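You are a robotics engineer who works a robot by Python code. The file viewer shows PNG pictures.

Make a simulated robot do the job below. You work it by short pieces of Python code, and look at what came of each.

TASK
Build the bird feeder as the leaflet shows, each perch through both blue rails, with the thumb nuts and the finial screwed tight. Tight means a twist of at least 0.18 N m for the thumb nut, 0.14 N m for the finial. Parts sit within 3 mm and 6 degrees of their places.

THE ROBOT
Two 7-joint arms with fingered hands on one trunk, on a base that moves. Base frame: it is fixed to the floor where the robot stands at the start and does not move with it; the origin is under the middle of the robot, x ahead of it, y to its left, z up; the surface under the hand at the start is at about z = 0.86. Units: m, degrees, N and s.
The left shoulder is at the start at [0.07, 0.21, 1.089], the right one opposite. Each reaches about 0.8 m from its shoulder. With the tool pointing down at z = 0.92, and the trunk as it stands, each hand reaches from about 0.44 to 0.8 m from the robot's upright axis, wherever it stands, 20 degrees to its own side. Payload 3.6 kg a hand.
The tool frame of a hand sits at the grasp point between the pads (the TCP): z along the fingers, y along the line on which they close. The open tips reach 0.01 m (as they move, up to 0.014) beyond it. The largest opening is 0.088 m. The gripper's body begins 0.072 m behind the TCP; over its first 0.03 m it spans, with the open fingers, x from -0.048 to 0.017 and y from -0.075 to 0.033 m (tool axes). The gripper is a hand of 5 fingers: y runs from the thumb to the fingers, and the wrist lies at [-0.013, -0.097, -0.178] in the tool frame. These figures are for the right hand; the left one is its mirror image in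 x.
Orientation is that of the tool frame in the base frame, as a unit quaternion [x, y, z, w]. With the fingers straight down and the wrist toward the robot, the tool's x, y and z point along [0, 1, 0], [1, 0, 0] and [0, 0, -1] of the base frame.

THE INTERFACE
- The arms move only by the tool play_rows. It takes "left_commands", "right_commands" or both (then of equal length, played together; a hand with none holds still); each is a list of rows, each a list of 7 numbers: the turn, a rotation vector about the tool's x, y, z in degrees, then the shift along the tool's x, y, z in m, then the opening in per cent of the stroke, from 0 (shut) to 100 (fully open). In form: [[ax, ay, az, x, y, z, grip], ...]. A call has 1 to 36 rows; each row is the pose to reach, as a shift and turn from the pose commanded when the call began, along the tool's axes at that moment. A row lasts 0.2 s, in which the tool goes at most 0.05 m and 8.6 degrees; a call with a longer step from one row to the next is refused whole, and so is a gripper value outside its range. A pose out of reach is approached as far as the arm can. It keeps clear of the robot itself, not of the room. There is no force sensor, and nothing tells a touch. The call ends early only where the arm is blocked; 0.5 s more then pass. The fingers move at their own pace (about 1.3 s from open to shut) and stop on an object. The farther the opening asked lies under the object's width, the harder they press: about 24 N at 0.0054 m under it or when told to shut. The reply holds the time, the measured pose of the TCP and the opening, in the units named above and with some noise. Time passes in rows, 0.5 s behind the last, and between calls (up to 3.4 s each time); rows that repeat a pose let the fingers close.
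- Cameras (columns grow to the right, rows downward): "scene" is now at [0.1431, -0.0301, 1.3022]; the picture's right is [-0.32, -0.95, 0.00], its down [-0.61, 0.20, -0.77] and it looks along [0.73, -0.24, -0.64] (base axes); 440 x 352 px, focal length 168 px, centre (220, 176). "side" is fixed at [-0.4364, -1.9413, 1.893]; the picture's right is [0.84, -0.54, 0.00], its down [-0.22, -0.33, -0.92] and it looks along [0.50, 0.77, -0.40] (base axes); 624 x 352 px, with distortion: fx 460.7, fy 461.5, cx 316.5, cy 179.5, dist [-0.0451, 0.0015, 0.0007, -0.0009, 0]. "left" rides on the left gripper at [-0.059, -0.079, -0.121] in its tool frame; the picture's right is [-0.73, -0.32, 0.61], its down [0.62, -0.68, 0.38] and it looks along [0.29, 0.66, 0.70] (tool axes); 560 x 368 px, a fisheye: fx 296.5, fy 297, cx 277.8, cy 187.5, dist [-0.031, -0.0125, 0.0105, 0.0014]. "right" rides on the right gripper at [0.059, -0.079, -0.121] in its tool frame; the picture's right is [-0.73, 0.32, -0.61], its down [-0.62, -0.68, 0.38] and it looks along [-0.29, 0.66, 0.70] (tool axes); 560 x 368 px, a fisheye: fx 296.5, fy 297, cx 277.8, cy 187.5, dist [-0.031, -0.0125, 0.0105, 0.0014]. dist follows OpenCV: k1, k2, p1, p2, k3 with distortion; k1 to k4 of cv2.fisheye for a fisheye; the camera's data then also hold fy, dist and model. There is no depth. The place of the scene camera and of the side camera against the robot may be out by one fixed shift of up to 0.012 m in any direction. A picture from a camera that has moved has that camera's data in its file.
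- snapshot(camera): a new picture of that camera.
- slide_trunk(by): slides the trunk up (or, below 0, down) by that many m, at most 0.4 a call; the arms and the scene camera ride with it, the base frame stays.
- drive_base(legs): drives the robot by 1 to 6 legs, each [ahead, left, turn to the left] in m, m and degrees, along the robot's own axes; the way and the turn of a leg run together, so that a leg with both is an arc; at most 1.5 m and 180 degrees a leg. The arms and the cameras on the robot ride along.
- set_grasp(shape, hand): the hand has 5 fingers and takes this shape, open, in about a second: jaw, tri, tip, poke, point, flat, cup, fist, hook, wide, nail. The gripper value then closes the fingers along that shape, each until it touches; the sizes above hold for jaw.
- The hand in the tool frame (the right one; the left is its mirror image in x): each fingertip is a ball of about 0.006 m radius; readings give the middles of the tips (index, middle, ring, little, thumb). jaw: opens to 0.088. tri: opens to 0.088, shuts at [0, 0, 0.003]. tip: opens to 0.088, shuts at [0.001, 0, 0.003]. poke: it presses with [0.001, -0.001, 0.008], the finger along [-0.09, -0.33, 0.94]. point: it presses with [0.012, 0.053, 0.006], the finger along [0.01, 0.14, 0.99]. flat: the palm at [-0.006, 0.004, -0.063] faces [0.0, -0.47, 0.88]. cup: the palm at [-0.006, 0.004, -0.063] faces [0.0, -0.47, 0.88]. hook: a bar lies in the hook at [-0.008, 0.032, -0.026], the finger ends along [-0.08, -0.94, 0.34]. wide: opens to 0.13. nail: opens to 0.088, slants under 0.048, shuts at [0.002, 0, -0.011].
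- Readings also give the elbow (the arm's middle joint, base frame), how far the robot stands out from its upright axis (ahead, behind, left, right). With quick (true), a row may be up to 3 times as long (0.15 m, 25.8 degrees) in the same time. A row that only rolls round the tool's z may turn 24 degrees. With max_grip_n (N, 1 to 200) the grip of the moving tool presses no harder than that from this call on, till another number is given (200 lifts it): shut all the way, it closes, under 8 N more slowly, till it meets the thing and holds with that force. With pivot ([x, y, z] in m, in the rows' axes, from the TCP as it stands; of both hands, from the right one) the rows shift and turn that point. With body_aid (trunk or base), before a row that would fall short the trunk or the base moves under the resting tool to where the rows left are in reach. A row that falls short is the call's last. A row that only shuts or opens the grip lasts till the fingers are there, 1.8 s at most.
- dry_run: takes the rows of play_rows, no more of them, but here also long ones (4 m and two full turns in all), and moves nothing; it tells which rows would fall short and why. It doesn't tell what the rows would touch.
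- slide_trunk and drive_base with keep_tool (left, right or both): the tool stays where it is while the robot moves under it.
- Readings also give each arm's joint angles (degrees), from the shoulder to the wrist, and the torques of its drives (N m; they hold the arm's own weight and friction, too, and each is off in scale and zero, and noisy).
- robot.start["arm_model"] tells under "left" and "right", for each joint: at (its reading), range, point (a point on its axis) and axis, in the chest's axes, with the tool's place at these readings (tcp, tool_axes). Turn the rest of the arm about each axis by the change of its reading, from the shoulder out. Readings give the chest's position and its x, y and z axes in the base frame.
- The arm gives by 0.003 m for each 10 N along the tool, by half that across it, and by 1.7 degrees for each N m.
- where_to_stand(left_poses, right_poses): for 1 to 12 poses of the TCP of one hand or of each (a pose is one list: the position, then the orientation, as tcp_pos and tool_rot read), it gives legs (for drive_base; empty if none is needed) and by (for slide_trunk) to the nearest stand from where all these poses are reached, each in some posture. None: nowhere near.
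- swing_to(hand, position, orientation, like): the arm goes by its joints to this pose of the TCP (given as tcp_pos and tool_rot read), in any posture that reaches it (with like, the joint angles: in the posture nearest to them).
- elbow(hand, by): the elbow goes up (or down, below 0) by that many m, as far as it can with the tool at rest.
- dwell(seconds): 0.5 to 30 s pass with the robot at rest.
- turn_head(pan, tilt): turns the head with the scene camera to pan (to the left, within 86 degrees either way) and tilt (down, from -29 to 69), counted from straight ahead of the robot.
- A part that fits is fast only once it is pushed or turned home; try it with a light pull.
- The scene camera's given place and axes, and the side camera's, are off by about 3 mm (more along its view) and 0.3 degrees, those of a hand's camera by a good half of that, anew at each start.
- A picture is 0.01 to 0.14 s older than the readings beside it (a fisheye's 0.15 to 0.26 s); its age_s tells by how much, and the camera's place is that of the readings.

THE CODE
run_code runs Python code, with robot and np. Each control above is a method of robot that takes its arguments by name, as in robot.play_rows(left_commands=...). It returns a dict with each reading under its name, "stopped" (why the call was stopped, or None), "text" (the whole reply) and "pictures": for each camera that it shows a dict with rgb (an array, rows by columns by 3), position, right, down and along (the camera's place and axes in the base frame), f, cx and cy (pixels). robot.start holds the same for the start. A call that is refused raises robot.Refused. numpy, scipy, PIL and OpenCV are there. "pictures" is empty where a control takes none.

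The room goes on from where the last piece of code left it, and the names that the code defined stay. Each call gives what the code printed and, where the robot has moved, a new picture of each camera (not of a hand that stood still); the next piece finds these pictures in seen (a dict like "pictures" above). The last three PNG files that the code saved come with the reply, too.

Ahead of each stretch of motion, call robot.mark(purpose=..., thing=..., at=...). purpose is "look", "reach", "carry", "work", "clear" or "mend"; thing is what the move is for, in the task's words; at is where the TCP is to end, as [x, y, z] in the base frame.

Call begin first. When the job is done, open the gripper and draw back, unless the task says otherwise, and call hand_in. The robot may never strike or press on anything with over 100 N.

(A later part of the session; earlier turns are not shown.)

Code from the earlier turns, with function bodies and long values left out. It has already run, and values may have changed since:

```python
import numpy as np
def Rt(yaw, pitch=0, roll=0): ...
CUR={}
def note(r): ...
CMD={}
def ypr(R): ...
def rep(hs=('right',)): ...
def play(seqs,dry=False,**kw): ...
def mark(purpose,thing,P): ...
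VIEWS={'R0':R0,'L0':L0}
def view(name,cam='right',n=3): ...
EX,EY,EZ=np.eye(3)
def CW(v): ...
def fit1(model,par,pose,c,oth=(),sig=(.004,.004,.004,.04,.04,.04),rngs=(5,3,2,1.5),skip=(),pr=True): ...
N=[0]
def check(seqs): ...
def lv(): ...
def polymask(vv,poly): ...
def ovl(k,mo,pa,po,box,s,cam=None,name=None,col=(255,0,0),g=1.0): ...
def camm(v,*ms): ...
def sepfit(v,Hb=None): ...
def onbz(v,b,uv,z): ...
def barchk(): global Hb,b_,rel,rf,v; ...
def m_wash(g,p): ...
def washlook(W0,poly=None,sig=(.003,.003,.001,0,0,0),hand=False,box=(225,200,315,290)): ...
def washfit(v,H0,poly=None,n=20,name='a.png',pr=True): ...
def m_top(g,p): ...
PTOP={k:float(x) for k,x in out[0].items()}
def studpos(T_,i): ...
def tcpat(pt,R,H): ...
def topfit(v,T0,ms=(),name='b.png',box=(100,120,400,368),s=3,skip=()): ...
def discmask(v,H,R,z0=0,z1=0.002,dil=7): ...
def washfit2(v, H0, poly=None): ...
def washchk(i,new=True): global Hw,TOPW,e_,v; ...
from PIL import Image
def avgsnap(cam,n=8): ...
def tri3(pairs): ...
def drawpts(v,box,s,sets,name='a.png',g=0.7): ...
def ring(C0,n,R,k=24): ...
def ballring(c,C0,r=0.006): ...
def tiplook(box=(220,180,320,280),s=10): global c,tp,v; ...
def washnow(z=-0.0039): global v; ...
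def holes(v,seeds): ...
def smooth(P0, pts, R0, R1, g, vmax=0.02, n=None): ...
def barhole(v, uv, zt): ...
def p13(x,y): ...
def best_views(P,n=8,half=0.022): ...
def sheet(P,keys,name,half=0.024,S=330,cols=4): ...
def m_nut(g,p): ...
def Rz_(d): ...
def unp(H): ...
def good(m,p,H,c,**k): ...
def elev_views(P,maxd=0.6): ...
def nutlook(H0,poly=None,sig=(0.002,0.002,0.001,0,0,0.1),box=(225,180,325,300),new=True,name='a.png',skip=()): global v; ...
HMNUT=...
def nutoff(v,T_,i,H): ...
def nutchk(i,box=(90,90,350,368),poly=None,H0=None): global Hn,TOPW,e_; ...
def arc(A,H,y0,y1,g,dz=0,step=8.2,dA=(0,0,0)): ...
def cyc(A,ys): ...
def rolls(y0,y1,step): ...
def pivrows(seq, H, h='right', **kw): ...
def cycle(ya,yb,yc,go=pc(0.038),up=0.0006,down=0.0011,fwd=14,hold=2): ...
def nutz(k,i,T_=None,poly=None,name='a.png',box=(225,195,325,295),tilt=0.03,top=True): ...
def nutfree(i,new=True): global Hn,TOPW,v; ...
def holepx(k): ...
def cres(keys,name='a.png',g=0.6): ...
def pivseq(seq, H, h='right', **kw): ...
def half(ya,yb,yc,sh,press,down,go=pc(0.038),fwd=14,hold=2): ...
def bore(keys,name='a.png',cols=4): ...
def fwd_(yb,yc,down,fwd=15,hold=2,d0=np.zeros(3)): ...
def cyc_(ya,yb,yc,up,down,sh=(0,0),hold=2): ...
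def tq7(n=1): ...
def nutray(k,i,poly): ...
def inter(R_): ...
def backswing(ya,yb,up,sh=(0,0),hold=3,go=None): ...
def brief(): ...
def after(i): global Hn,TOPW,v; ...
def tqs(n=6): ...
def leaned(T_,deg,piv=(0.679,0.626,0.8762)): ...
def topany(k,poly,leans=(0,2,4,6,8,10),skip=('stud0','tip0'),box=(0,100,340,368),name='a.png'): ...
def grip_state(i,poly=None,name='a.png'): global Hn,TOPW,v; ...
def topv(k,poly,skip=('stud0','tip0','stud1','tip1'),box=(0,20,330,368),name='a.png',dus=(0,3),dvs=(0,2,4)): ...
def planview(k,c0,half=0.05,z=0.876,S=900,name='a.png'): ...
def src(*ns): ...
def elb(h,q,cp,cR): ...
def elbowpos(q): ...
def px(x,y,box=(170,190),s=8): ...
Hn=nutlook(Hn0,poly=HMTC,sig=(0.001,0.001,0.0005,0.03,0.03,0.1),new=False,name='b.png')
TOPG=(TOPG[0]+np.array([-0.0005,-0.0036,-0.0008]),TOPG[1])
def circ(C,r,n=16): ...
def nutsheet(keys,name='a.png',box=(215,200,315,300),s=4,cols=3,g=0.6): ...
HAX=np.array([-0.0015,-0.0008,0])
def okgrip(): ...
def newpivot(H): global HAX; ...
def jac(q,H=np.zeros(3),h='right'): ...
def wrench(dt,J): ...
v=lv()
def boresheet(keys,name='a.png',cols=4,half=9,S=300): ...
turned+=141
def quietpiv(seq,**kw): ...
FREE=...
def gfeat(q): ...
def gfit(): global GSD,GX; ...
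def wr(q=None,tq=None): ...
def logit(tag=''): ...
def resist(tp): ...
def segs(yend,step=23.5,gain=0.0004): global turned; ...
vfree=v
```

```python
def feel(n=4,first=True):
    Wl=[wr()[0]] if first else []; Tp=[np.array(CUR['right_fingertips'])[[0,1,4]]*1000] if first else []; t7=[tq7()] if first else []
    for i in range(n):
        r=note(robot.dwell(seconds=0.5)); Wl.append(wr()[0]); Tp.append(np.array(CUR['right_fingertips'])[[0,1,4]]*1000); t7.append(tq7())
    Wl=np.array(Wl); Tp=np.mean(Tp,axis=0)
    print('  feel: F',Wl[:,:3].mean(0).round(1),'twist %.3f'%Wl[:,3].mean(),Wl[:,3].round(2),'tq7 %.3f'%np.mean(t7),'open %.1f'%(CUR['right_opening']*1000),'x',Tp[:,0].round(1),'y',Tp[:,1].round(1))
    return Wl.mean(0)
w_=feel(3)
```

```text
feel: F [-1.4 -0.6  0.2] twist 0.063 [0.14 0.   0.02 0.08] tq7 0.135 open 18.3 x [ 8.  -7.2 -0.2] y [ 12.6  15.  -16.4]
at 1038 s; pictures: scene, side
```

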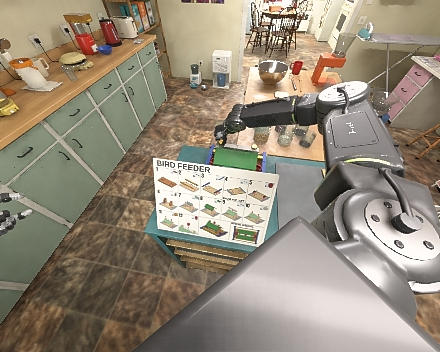

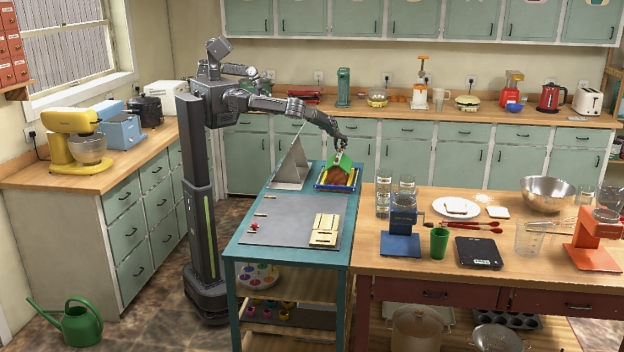

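```python
res=segs(-35,step=12); grip_state(1)
```

```text
yaw 30 (29.9) turns 4.49 open 18.3 tq7 0.15 F [-0.2  0.3  0.4] tw 0.05 x [ 7.6 -7.  -0.2] y [ 11.7  14.9 -16.2]
 yaw 18 (18.3) turns 4.52 open 18.3 tq7 0.21 F [-0.3  0.4 -0.2] tw 0.09 x [ 7.6 -7.  -0.2] y [ 11.7  14.9 -16.2]
 yaw 6 (6.1) turns 4.56 open 18.3 tq7 0.22 F [-0.4  0.5 -0.2] tw 0.14 x [ 7.6 -7.  -0.2] y [ 11.7  14.9 -16.2]
RESIST
   top [0.7246 0.6258 1.0017] [86.3  -0.35  0.25] good 0.76
v289 collar-tip [ -0.87  -1.27 -10.99] axis [-0.003 -0.023  1.   ] phase world 16 in tool [-0.8 -1.1  6.5] good 0.86 [-11.0, -10.7, -10.8, -10.8]
   tips [[7.6, 11.7, 2.8], [-7.0, 14.9, 2.9], [-0.2, -16.2, 2.0]] tq7 0.22
at 1041 s; pictures: scene, right, side, b.png, a.png
```

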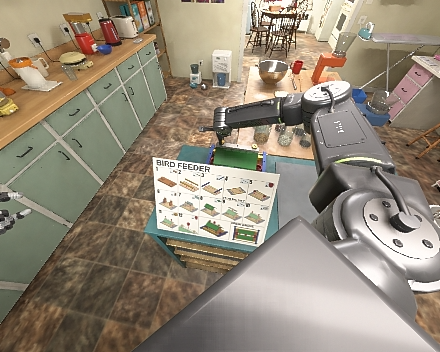

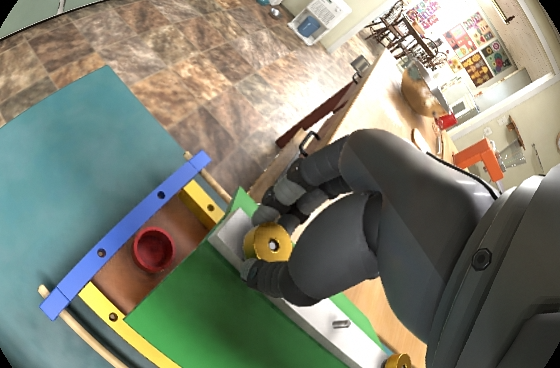

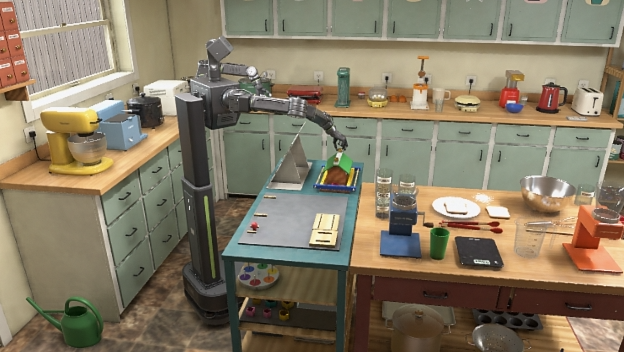

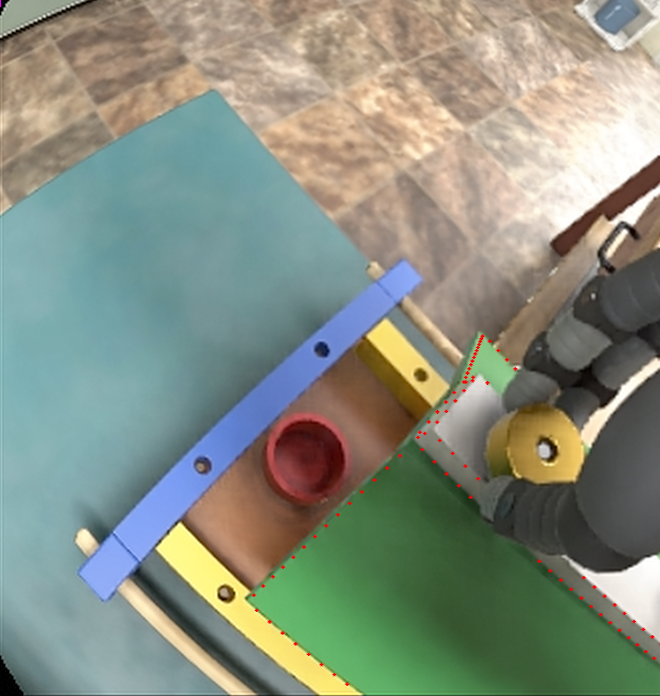

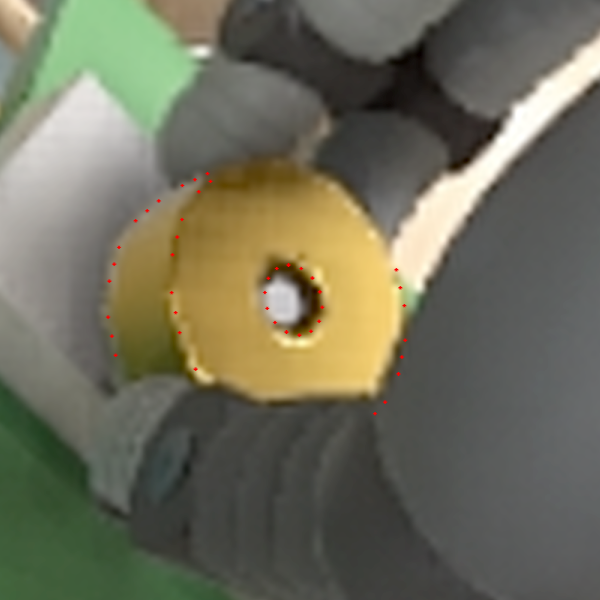

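```python
w_=feel(4)
```

```text
feel: F [-0.9 -0.7 -1.3] twist 0.091 [0.14 0.05 0.08 0.1  0.08] tq7 0.178 open 18.3 x [ 7.6 -7.  -0.2] y [ 11.7  14.9 -16.2]
at 1043 s; pictures: scene, side
```

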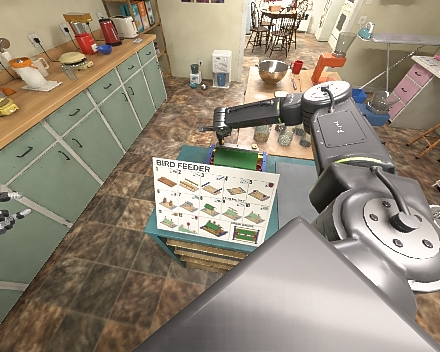

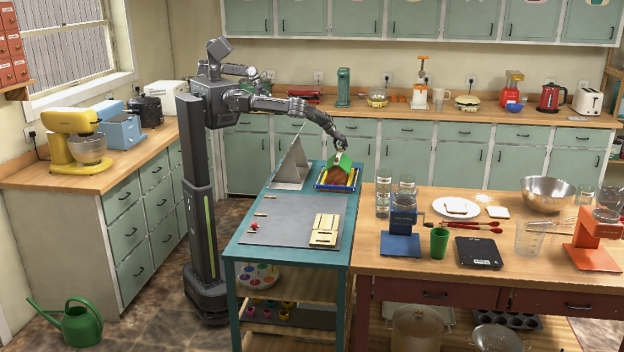

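```python
def tstep(dy,n=2,grip=None,gain=0.0003,w=None,dx=0):
    global turned
    y=ypr(CMD['right'][1])[0]; w=w_ if w is None else w; f=np.array([w[0],w[1],0]); f=f*(np.abs(f)>0.7)
    d=-EZ*0.001*dy/360-CMD['right'][1]@(np.clip(f*gain,-0.0006,0.0006)-np.array([dx,0,0]))
    quietpiv([(y-dy/2,0,d/2),(y-dy,0,d)],**({'max_grip_n':grip} if grip else {})); turned+=dy; logit()
    return feel(n)
KEYS=['v289']
for i in range(2):
    w_=tstep(10,grip=12); N[0]+=1; v=lv(); view(v,'right',4); KEYS.append(v); print('   hole px',np.round(holepx(v),1))
    if not okgrip() or w_[3]>0.2: break
grip_state(1); nutsheet(KEYS,'c.png',box=(230,200,310,285),s=5,g=0.8)
```

```text
yaw -4 (-3.9) turns 4.58 open 18.2 tq7 0.12 F [-1.4 -0.7  0.6] tw 0.06 x [ 7.6 -7.  -0.2] y [ 11.7  14.9 -16.2]
  feel: F [-1.3 -0.9 -0.2] twist 0.101 [0.06 0.12 0.12] tq7 0.167 open 18.2 x [ 7.6 -7.  -0.2] y [ 11.7  14.9 -16.2]
   hole px [274.3 243.5]
 yaw -14 (-13.5) turns 4.61 open 18.2 tq7 0.21 F [-0.6 -1.3  1.3] tw 0.16 x [ 7.6 -7.  -0.2] y [ 11.7  14.9 -16.2]
  feel: F [-0.7 -1.4  0.6] twist 0.121 [0.16 0.09 0.12] tq7 0.187 open 18.2 x [ 7.6 -7.  -0.2] y [ 11.7  14.9 -16.2]
   hole px [275.  243.8]
   top [0.7252 0.623  1.0007] [87.84 -0.07 -0.09] good 0.59
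v292 collar-tip [  0.55   1.18 -13.83] axis [-0.019  0.012  1.   ] phase world 5 in tool [-3.   1.3  9.6] good 0.71 [-13.8, -13.7, -13.9, -5.8]
   tips [[7.6, 11.7, 2.8], [-7.0, 14.9, 2.9], [-0.2, -16.2, 2.0]] tq7 0.19
at 1047 s; pictures: scene, right, side, b.png, a.png, c.png
```

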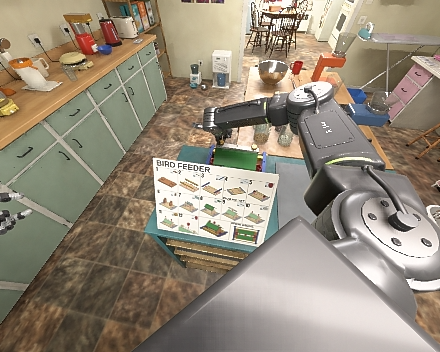

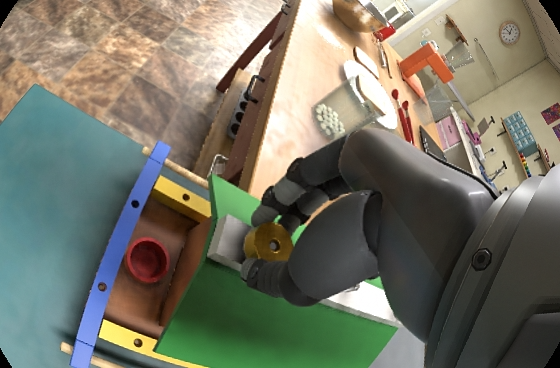

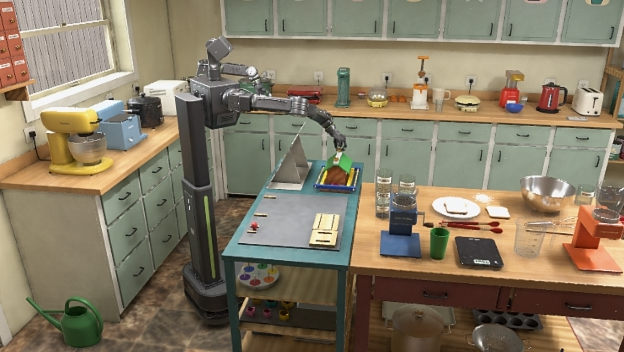

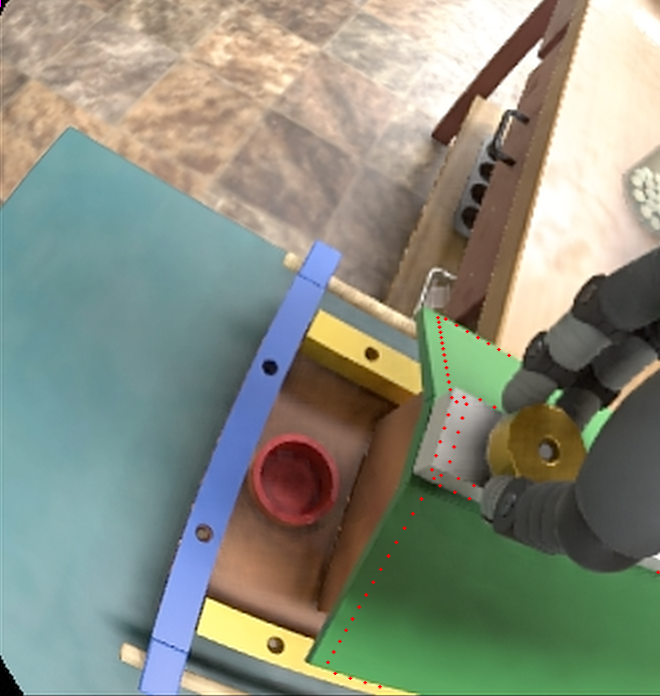

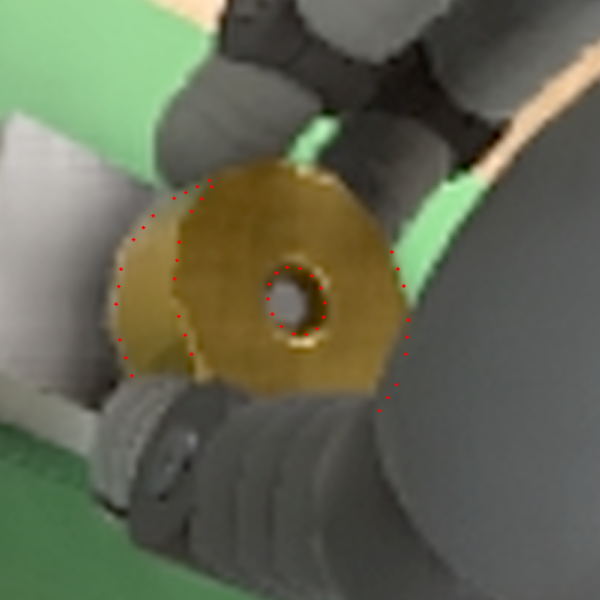

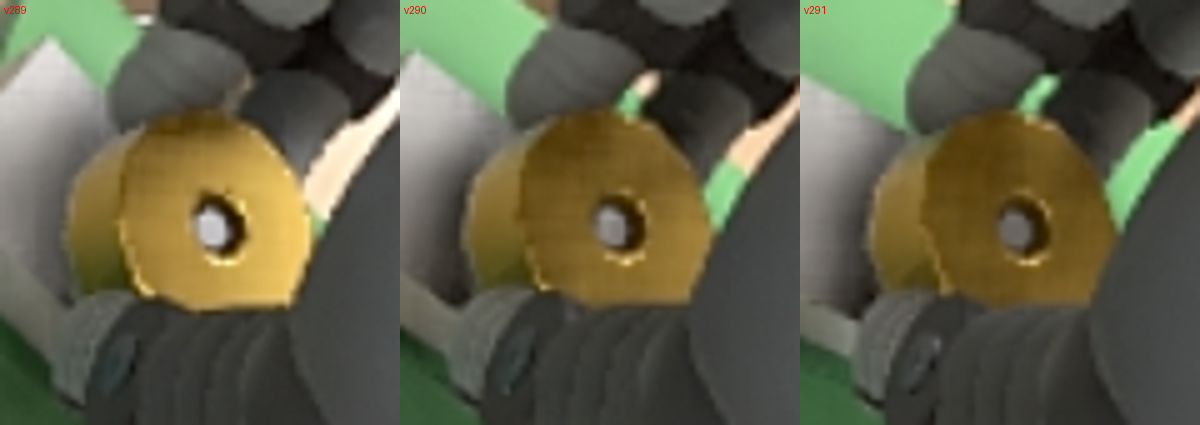

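```python
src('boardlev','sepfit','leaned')
def topms(k,poly=None,skip=('stud0','tip0','stud1','tip1'),box=(60,100,420,368),name='a.png',n=14,T0=None):
    polymask(k,poly or HMNUT); rs=np.random.RandomState(1); best=None; T0=T0 or TOPG; S0=studpos(T0,1)
    for i in range(n):
        Rr=Rz_(rs.uniform(-5,1) if i else 0); Tt=(S0+Rr@(T0[0]-S0)+(rs.randn(3)*[0.002,0.003,0.0005] if i else 0),Rr@T0[1])
        H=unp(fit1(m_top,PTOP,Tt,CW(k),sig=(0.004,0.004,0.002,0.02,0.02,0.04),rngs=(8,5,3,2,1.5),skip=skip,pr=False)); g=good(m_top,PTOP,H,CW(k),skip=skip)
        if best is None or g>best[0]: best=(g,H)
    g,H=best; print(k,'good %.2f'%g,np.round(H[0],4),'yaw %.1f'%np.degrees(np.arctan2(H[1][1,0],H[1][0,0])),'up',np.round(H[1][:,2],3),'stud0',np.round(studpos(H,0),4),'stud1',np.round(studpos(H,1),4))
    if name: ovl(k,m_top,PTOP,H,box,3,name=name,g=0.8)
    return H
for k in ('v286','v289','v290'): topms(k,name=None)
TOPW=topms('v292')
```

```text
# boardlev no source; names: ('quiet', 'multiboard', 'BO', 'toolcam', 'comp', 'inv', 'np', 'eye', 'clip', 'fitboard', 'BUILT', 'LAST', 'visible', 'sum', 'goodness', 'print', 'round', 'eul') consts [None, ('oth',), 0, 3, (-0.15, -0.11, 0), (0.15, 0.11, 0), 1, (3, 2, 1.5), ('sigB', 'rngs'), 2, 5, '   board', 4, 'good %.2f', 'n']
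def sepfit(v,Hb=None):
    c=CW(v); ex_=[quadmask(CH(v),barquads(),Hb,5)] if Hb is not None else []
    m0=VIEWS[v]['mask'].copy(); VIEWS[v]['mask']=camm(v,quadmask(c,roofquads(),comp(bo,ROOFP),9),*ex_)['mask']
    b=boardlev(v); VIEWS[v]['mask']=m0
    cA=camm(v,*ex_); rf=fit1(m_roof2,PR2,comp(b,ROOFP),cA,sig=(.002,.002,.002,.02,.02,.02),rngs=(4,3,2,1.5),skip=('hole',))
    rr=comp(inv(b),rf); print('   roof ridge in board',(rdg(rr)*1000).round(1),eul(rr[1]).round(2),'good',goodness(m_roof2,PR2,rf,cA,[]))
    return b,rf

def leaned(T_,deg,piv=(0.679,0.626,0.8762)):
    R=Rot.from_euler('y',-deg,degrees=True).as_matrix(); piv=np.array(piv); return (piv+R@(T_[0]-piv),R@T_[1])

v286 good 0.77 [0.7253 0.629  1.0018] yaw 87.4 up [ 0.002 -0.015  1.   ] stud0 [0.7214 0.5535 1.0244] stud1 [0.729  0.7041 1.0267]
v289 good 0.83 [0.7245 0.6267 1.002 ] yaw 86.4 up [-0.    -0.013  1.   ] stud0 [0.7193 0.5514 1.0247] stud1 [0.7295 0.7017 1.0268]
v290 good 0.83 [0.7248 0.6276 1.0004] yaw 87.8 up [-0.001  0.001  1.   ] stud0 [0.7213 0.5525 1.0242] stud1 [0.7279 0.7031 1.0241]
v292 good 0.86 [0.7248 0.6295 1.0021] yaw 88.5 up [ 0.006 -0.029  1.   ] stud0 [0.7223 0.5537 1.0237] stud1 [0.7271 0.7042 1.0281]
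at 1047 s; pictures: a.png
```

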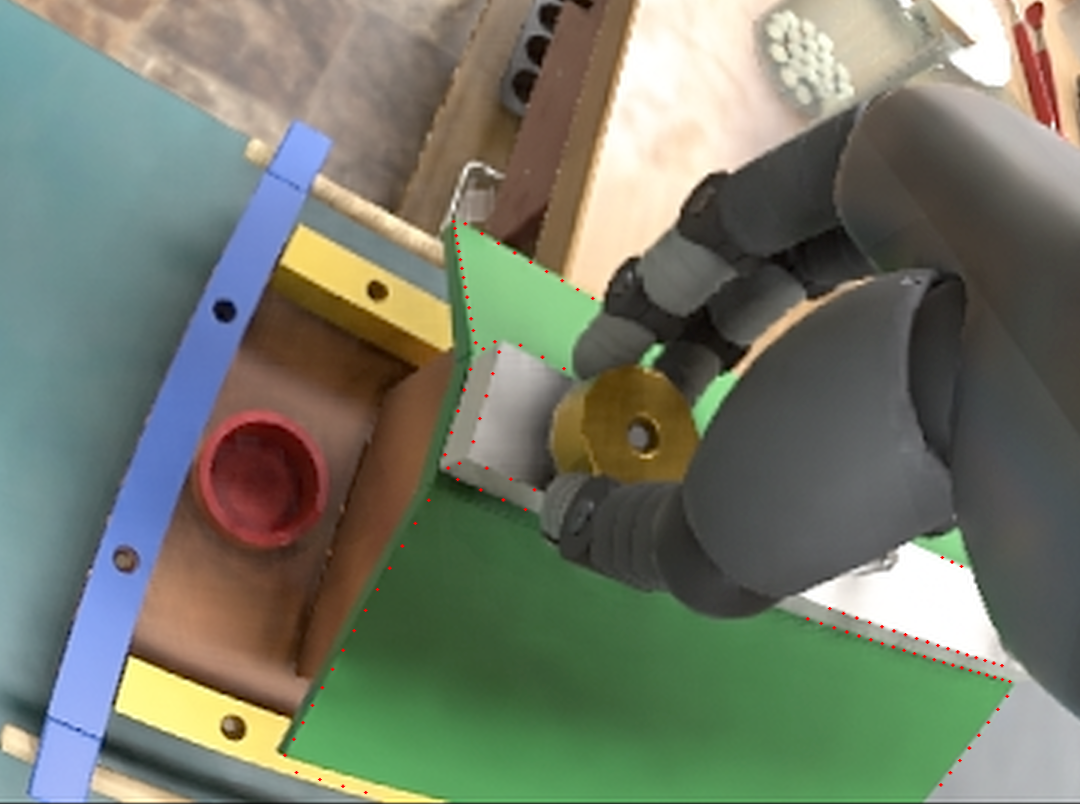

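```python
for i in range(2):
    w_=tstep(10.5,gain=0,dx=-0.0003); N[0]+=1; v=lv(); view(v,'right',4); KEYS.append(v); hp=holepx(v); print('   hole px',np.round(hp,1))
    if not okgrip() or w_[3]>0.22 or abs(hp[0]-274)>4: break
TOPW=topms(v); nutsheet(KEYS,'c.png',box=(230,200,310,285),s=5,g=0.6)
```

```text
yaw -25 (-23.9) turns 4.64 open 18.4 tq7 0.23 F [-0.6 -0.1 -0.8] tw 0.14 x [ 7.8 -7.  -1. ] y [ 11.4  14.9 -16. ]
  feel: F [-0.6 -0.1 -0.9] twist 0.182 [0.14 0.19 0.22] tq7 0.267 open 18.0 x [ 7.8 -7.  -0.8] y [ 11.4  14.9 -16. ]
   hole px [275.  244.8]
 yaw -35 (-34.2) turns 4.67 open 18.0 tq7 0.35 F [-1.4 -0.  -1.4] tw 0.32 x [ 7.8 -8.2  0.2] y [ 11.4  15.3 -17.5]
  feel: F [-1.1  0.2 -1. ] twist 0.214 [0.32 0.18 0.14] tq7 0.280 open 18.0 x [ 7.8 -8.2  0.2] y [ 11.4  15.3 -17.5]
   hole px [274.4 244.6]
v294 good 0.77 [0.7253 0.6274 1.0028] yaw 88.0 up [-0.018 -0.011  1.   ] stud0 [0.7217 0.552  1.0257] stud1 [0.7277 0.7026 1.0274]
at 1051 s; pictures: scene, right, side, a.png, c.png
```

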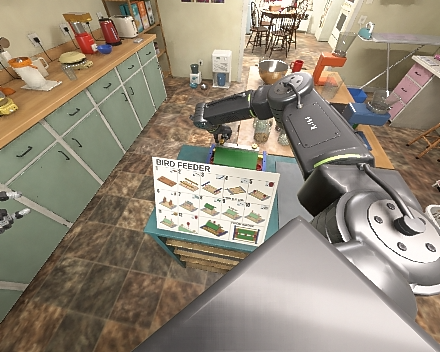

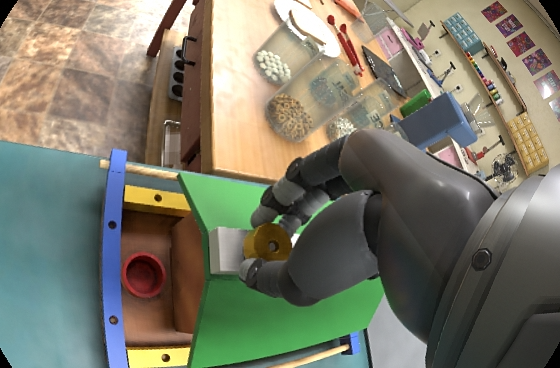

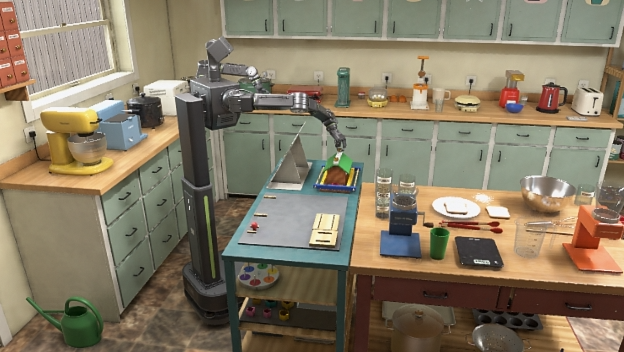

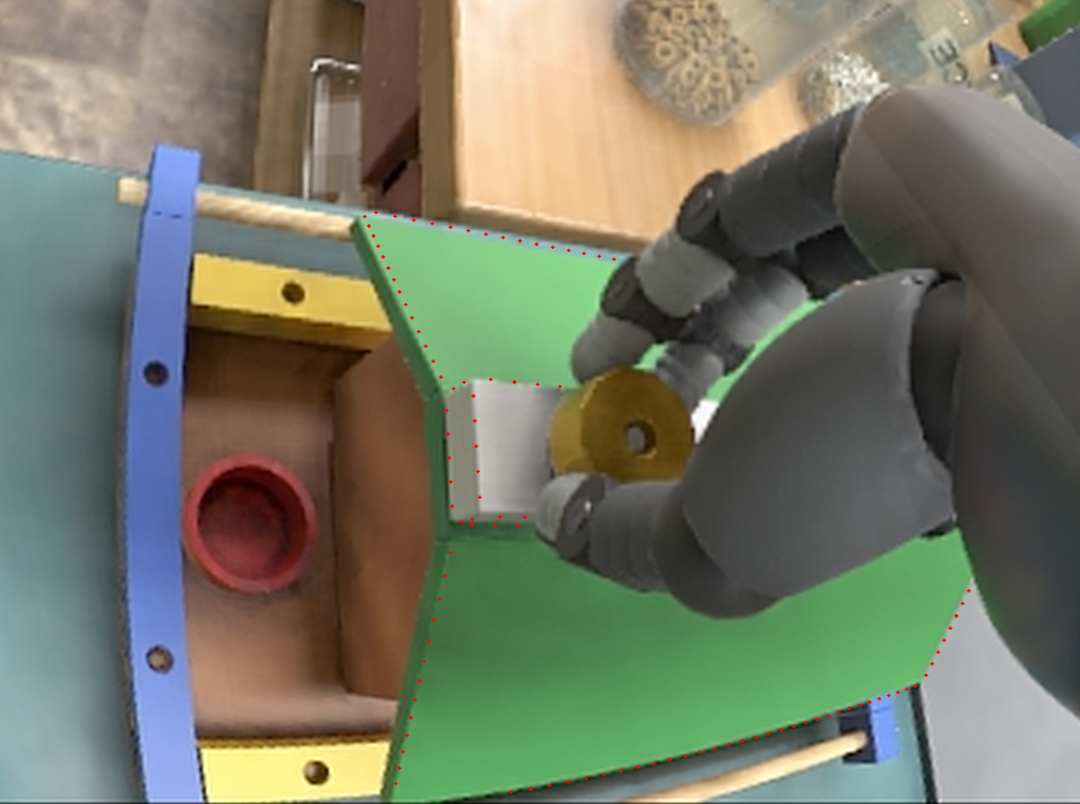

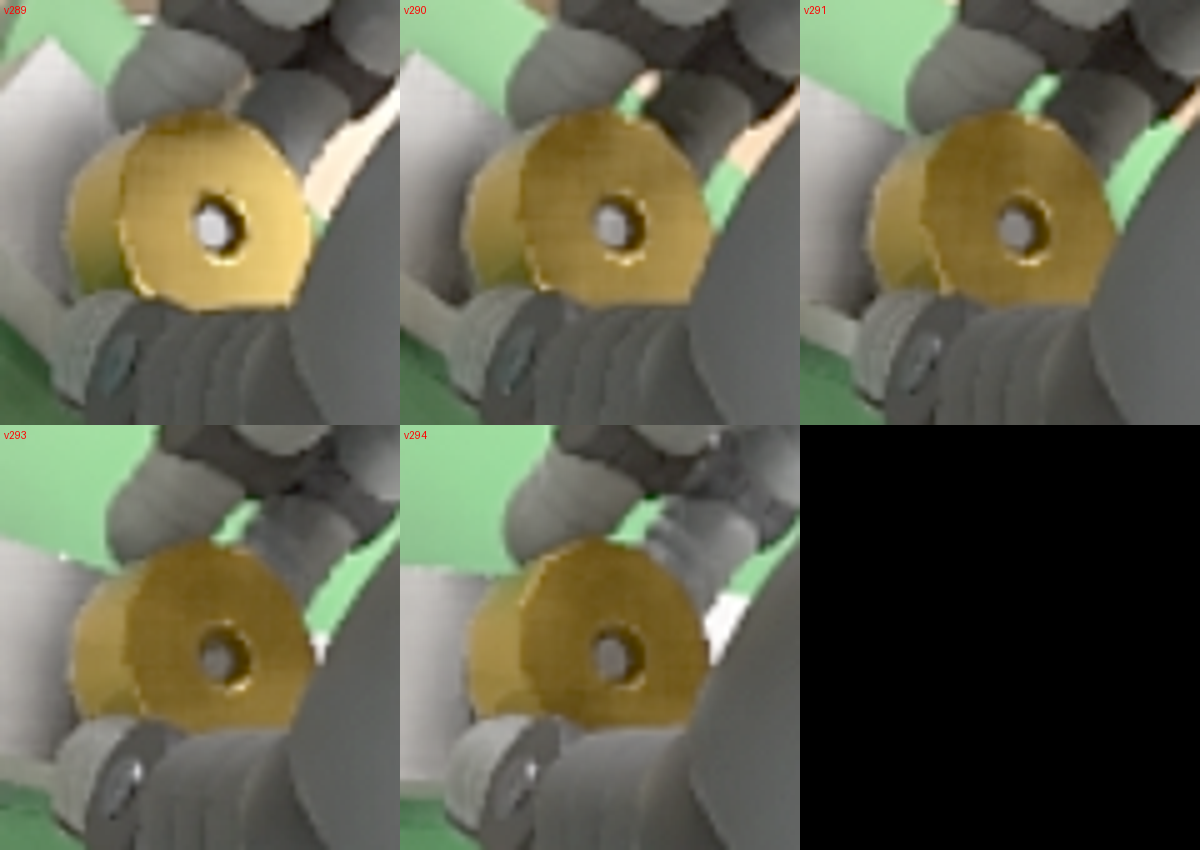

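```python
P0,R0=CMD['right']; A=P0+R0@HAX
check({'right':[(A-Rt(y)@HAX,Rt(y),0) for y in (-40,-46,-52)]})
w_=tstep(6,n=4,grip=16,gain=0); N[0]+=1; v=lv(); view(v,'right',4); KEYS.append(v); hp=holepx(v); print('   hole px',np.round(hp,1))
nutsheet(KEYS[-3:],'c.png',box=(230,200,310,285),s=5,g=0.6)
```

```text
yaw -41 (-40.3) turns 4.69 open 16.7 tq7 0.28 F [-0.6  0.3 -1.5] tw 0.20 x [ 7.5 -6.2 -1. ] y [ 11.2  14.8 -17.3]
  feel: F [-0.1  0.1 -1.8] twist 0.173 [0.2  0.16 0.19 0.16 0.15] tq7 0.280 open 16.3 x [ 7.7 -6.8 -0.8] y [ 11.4  14.9 -16.6]
   hole px [274.4 244.6]
at 1054 s; pictures: scene, right, side, c.png
```

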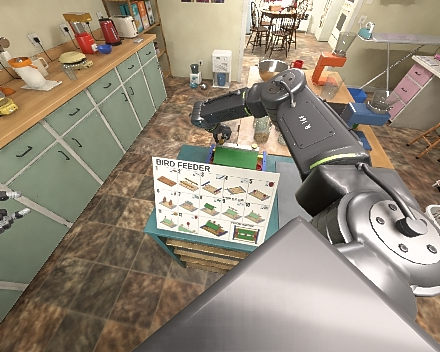

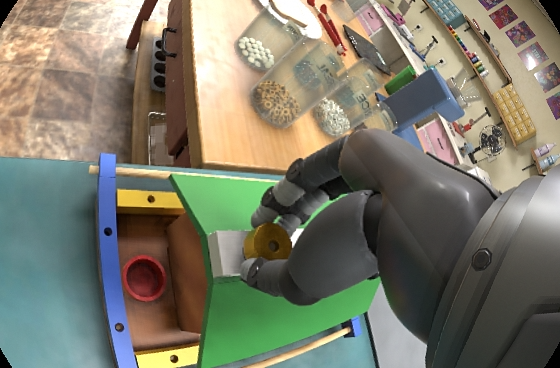

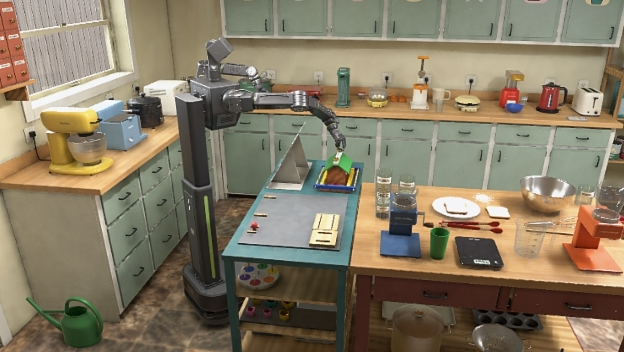

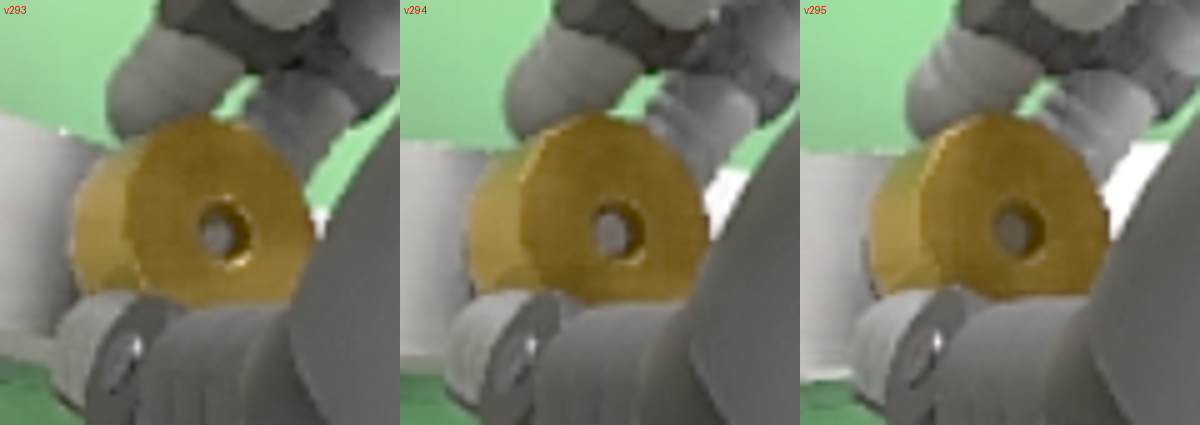

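```python
for i in range(2):
    w_=tstep(6,n=3,gain=0); N[0]+=1; v=lv(); view(v,'right',4); KEYS.append(v); hp=holepx(v); print('   hole px',np.round(hp,1), CUR['right_joint angles'])
    if not okgrip() or w_[3]>0.25 or abs(hp[0]-274)>3: break
nutsheet(KEYS[-3:],'c.png',box=(230,200,310,285),s=5,g=0.6)
```

```text
yaw -47 (-46.3) turns 4.70 open 16.1 tq7 0.31 F [-0.4  0.3 -1. ] tw 0.21 x [ 7.5 -7.6 -0.7] y [ 11.   15.  -16.2]
  feel: F [-0.2 -0.3 -0.7] twist 0.161 [0.21 0.19 0.21 0.03] tq7 0.258 open 14.4 x [ 7.2 -8.   1.8] y [ 10.6  12.2 -12. ]
   hole px [277.5 258.5] [92.4, 35.9, -123.9, 63.4, 74.2, -81.2, 125.2]
at 1057 s; pictures: scene, right, side, c.png
```

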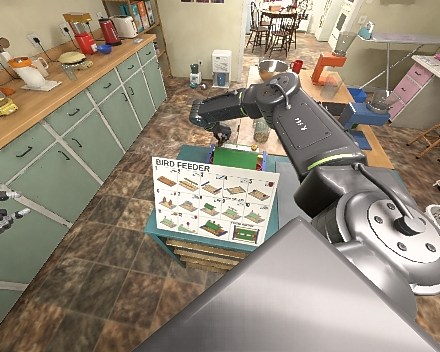

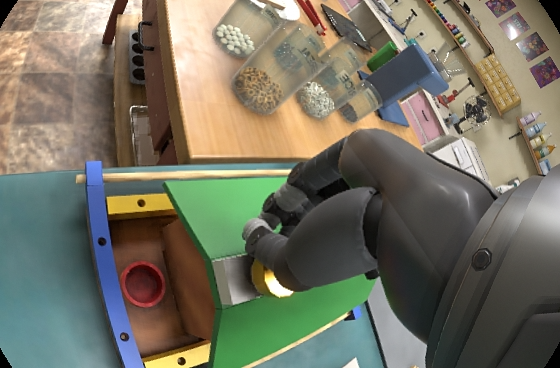

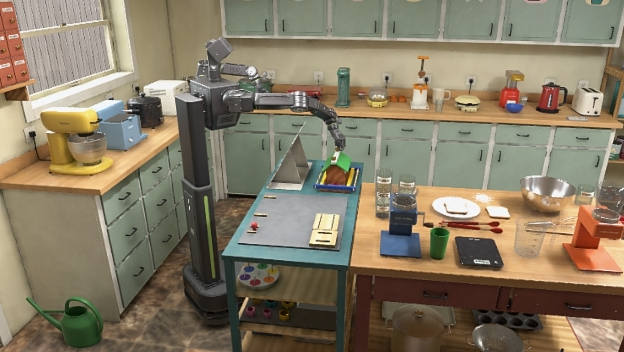

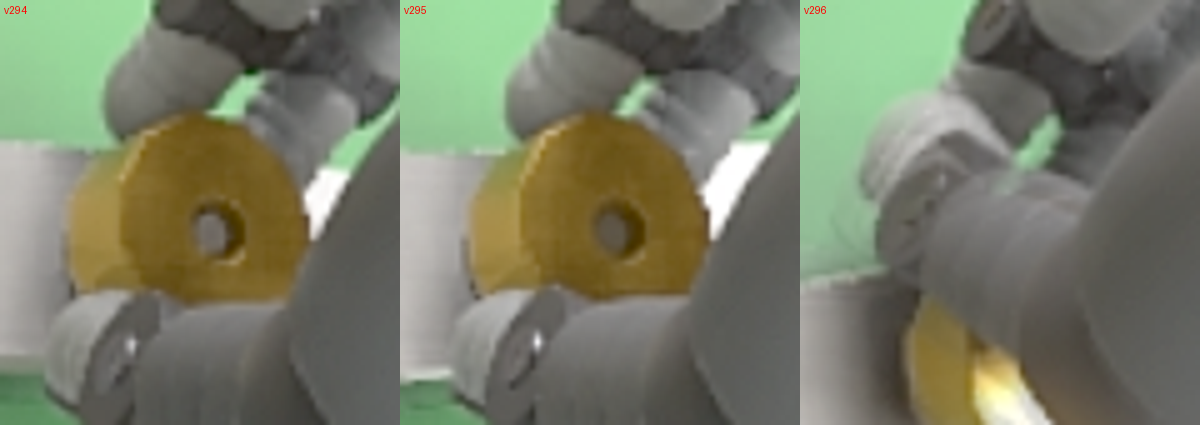

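```python
N[0]+=1; v=lv(); view(v,'right',6); rep(['right']); print(np.round(np.array(CUR['right_fingertips'])*1000,1))
HMC=[(240,232),(250,216),(262,205),(275,182),(300,158),(345,126),(560,120),(560,368),(420,368),(420,346),(398,326),(386,296),(378,280),(340,290),(300,300),(268,302),(248,285),(246,255)]
TL=topany(v,HMC,leans=(0,3,5,7,9,11,13),skip=('stud0','tip0','stud1','tip1'),box=(60,140,400,368))
Image.fromarray(VIEWS[v]['rgb']).resize((1120,736),Image.BICUBIC).save('c.png')
pd_=avgsnap('side',6); Image.fromarray(pd_['rgb']).crop((300,125,380,200)).resize((960,900),Image.BICUBIC).save('b.png')
```

```text
right P [0.7292 0.6983 1.0259] ypr [-46.64  -0.23  -0.22] err mm [ 0.6 -0.9 -0. ] open 0.0144 
   q [92.4, 35.9, -123.9, 63.4, 74.2, -81.2, 125.2] tq [15.46, -2.12, 4.81, -1.56, -0.11, 0.02, 0.15] elbow [0.528 0.526 1.332] clear {'leaf': 0.117, 'feeder': 0.117}
   stand [ 0.028  0.551 45.3  ] chest z 1.3386 t 1056.3
[[  5.3   8.1   1.1]
 [ -8.1   4.4  -2.1]
 [-20.6  -3.  -54.6]
 [-30.7  -3.7 -59.2]
 [  8.5   0.5  -3.3]]
v297 good 0.86 [0.7155 0.6281 1.0043] up [-0.089 -0.002  0.996] x [0.029 1.    0.004] stud0 [0.7106 0.5529 1.0276] stud1 [0.7158 0.7035 1.0283]
at 1057 s; pictures: a.png, c.png, b.png
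```

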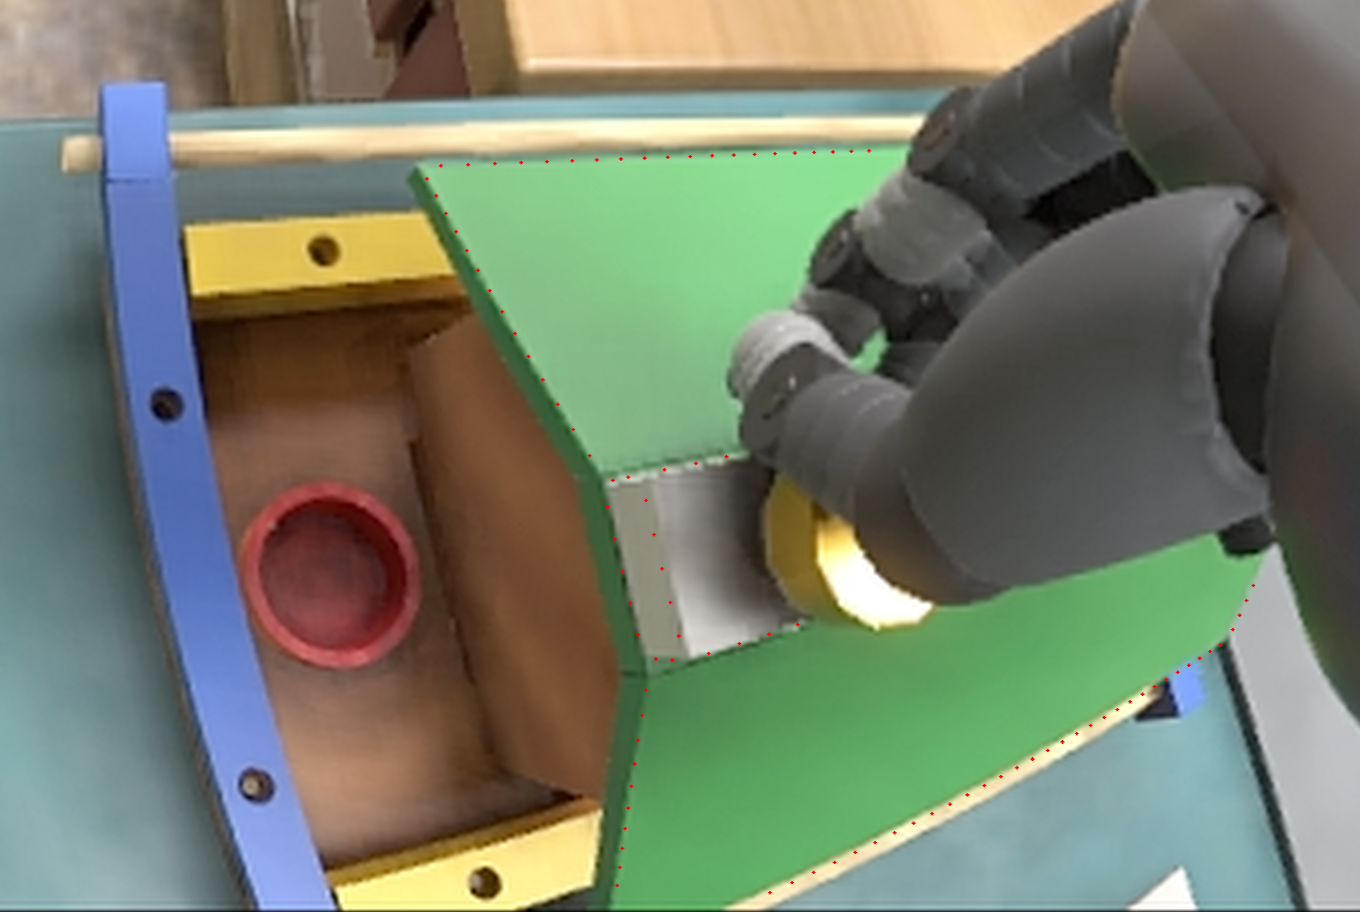

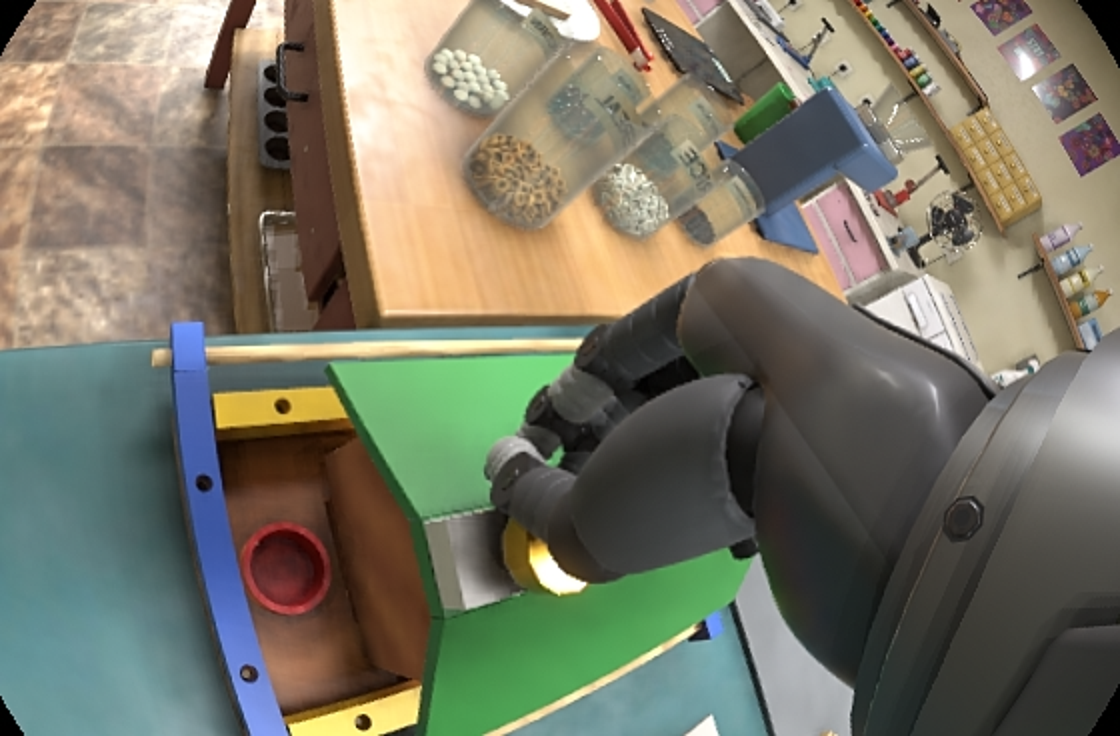

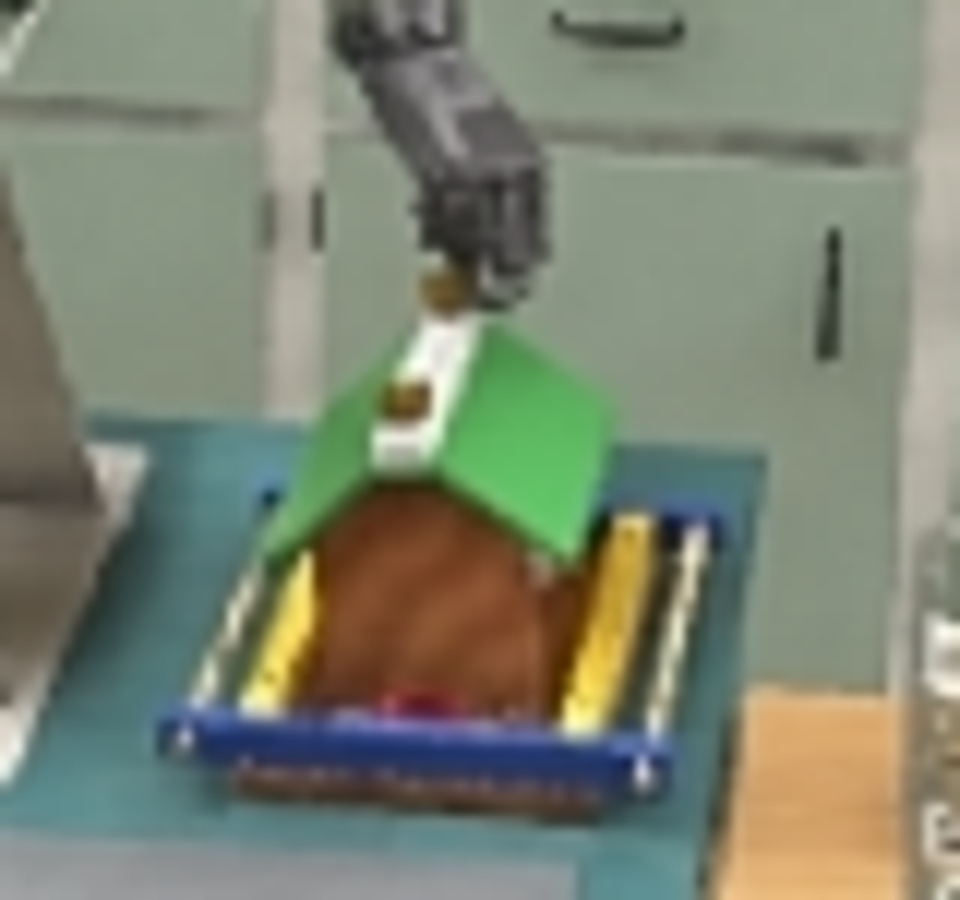

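```python
P0,R0=CMD['right']; mark('mend','gables and roof back upright',P0+[0.026,-0.003,0.022])
offs=[(0.002,0,0),(0.0045,-0.0003,0),(0.007,-0.0007,0.0003),(0.0095,-0.001,0.0006),(0.012,-0.0014,0.001),(0.0145,-0.0018,0.0015),(0.017,-0.002,0.002),(0.020,-0.0025,0.004),(0.023,-0.003,0.008),(0.025,-0.003,0.015),(0.026,-0.003,0.022)]
ys=[-47]*8+[-45,-41,-37]
seq=[(P0+np.array(o),Rt(y),0) for o,y in zip(offs,ys)]
check({'right':seq}); play({'right':seq+[seq[-1]]*2},max_grip_n=10)
N[0]+=1; v=lv(); view(v,'right',6)
TL=topany(v,HMC,leans=(0,2,5),skip=('stud0','tip0','stud1','tip1'),box=(60,140,400,368))
for k in VIEWS:
    m=VIEWS[k]
    if 'tips' in m and m.get('hand')=='right' and m['tips'][2][2]>-0.02 and m['tips'][0][1]-m['tips'][4][1]<0.045: print(k,np.round(m['tips'][:,1]*1000,1),'x',np.round(m['tips'][:,0]*1000,0),'z',np.round(m['tips'][:,2]*1000,0))
```

```text
right P [0.7557 0.6974 1.0464] ypr [-36.99   0.09  -0.24] err mm [ 1.   1.3 -1.5] open 0.0 
   q [96.7, 37.3, -128.3, 63.3, 74.4, -74.6, 115.1] tq [15.9, -0.84, 3.56, -1.98, -0.46, -0.16, 0.16] elbow [0.526 0.521 1.354] clear {}
   stand [ 0.028  0.551 45.3  ] chest z 1.339 t 1060.6
v298 good 0.83 [0.727  0.6274 1.0006] up [ 0.001 -0.009  1.   ] x [0.03  0.999 0.009] stud0 [0.7241 0.552  1.0237] stud1 [0.7295 0.7027 1.0251]
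y1c [ 11.4   5.9   7.    4.2 -19.4] x [  5.  -8. -23. -35.   0.] z [  4.   4.   0. -10.   2.]
y1d [  8.8   6.3   4.3   3.  -14.8] x [  5.  -8. -24. -37.   2.] z [  3.   3.  -1. -10.   2.]
y1e [  7.6   5.6   4.4   4.1 -15.2] x [  5. -10. -23. -36.  -1.] z [  3.   3.   1. -11.   2.]
y1f [  7.6   5.6   4.4   2.6 -15.2] x [  5. -10. -23. -36.  -1.] z [  3.   3.   1. -12.   2.]
y1g [  7.6   5.6   4.4   2.6 -15.2] x [  5. -10. -23. -36.  -1.] z [  3.   3.   1. -12.   2.]
y1h [  8.1   6.9   4.4   2.9 -15.9] x [  6.  -8. -23. -35.  -0.] z [  3.   4.   1. -10.   2.]
v1 [  8.1   6.9   4.4   2.9 -15.9] x [  6.  -8. -23. -35.  -0.] z [  3.   4.   1. -10.   2.]
v2 [  8.1   5.4   3.9   2.4 -15.9] x [  6. -11. -23. -35.  -0.] z [  3.   3.  -1. -11.   2.]
v3 [  8.1   5.4   3.9   2.4 -15.9] x [  6. -11. -23. -35.  -0.] z [  3.   3.  -1. -11.   2.]
v4 [  9.5   7.1   5.    3.1 -15.8] x [  4.  -9. -24. -35.  -0.] z [  2.   5.  -0. -11.   3.]
v5 [  9.5   7.1   5.    3.1 -15.8] x [  4.  -9. -24. -35.  -0.] z [  2.   5.  -0. -11.   3.]
v6 [  9.5   7.1   5.    3.1 -15.8] x [  4.  -9. -24. -35.  -0.] z [  2.   5.  -0. -11.   3.]
v7 [  9.5   7.1   5.    3.1 -15.3] x [  4.  -9. -24. -35.   0.] z [  2.   5.  -0. -11.   2.]
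v8 [  9.5   7.1   4.7   2.8 -16.2] x [  4.  -9. -24. -34.  -0.] z [  2.   5.   0. -11.   2.]
v9 [  9.5   7.1   5.3   3.4 -14.6] x [  4.  -9. -23. -35.   0.] z [  2.   5.  -0. -11.   2.]
v10 [  8.8   6.7   5.3   3.4 -15.1] x [  2.  -9. -23. -35.   1.] z [  3.   5.  -0. -11.   2.]
v11 [  8.8   6.7   5.3   3.4 -15.1] x [  2.  -9. -23. -35.   1.] z [  3.   5.  -0. -11.   2.]
at 1061 s; pictures: scene, right, side, a.png
```

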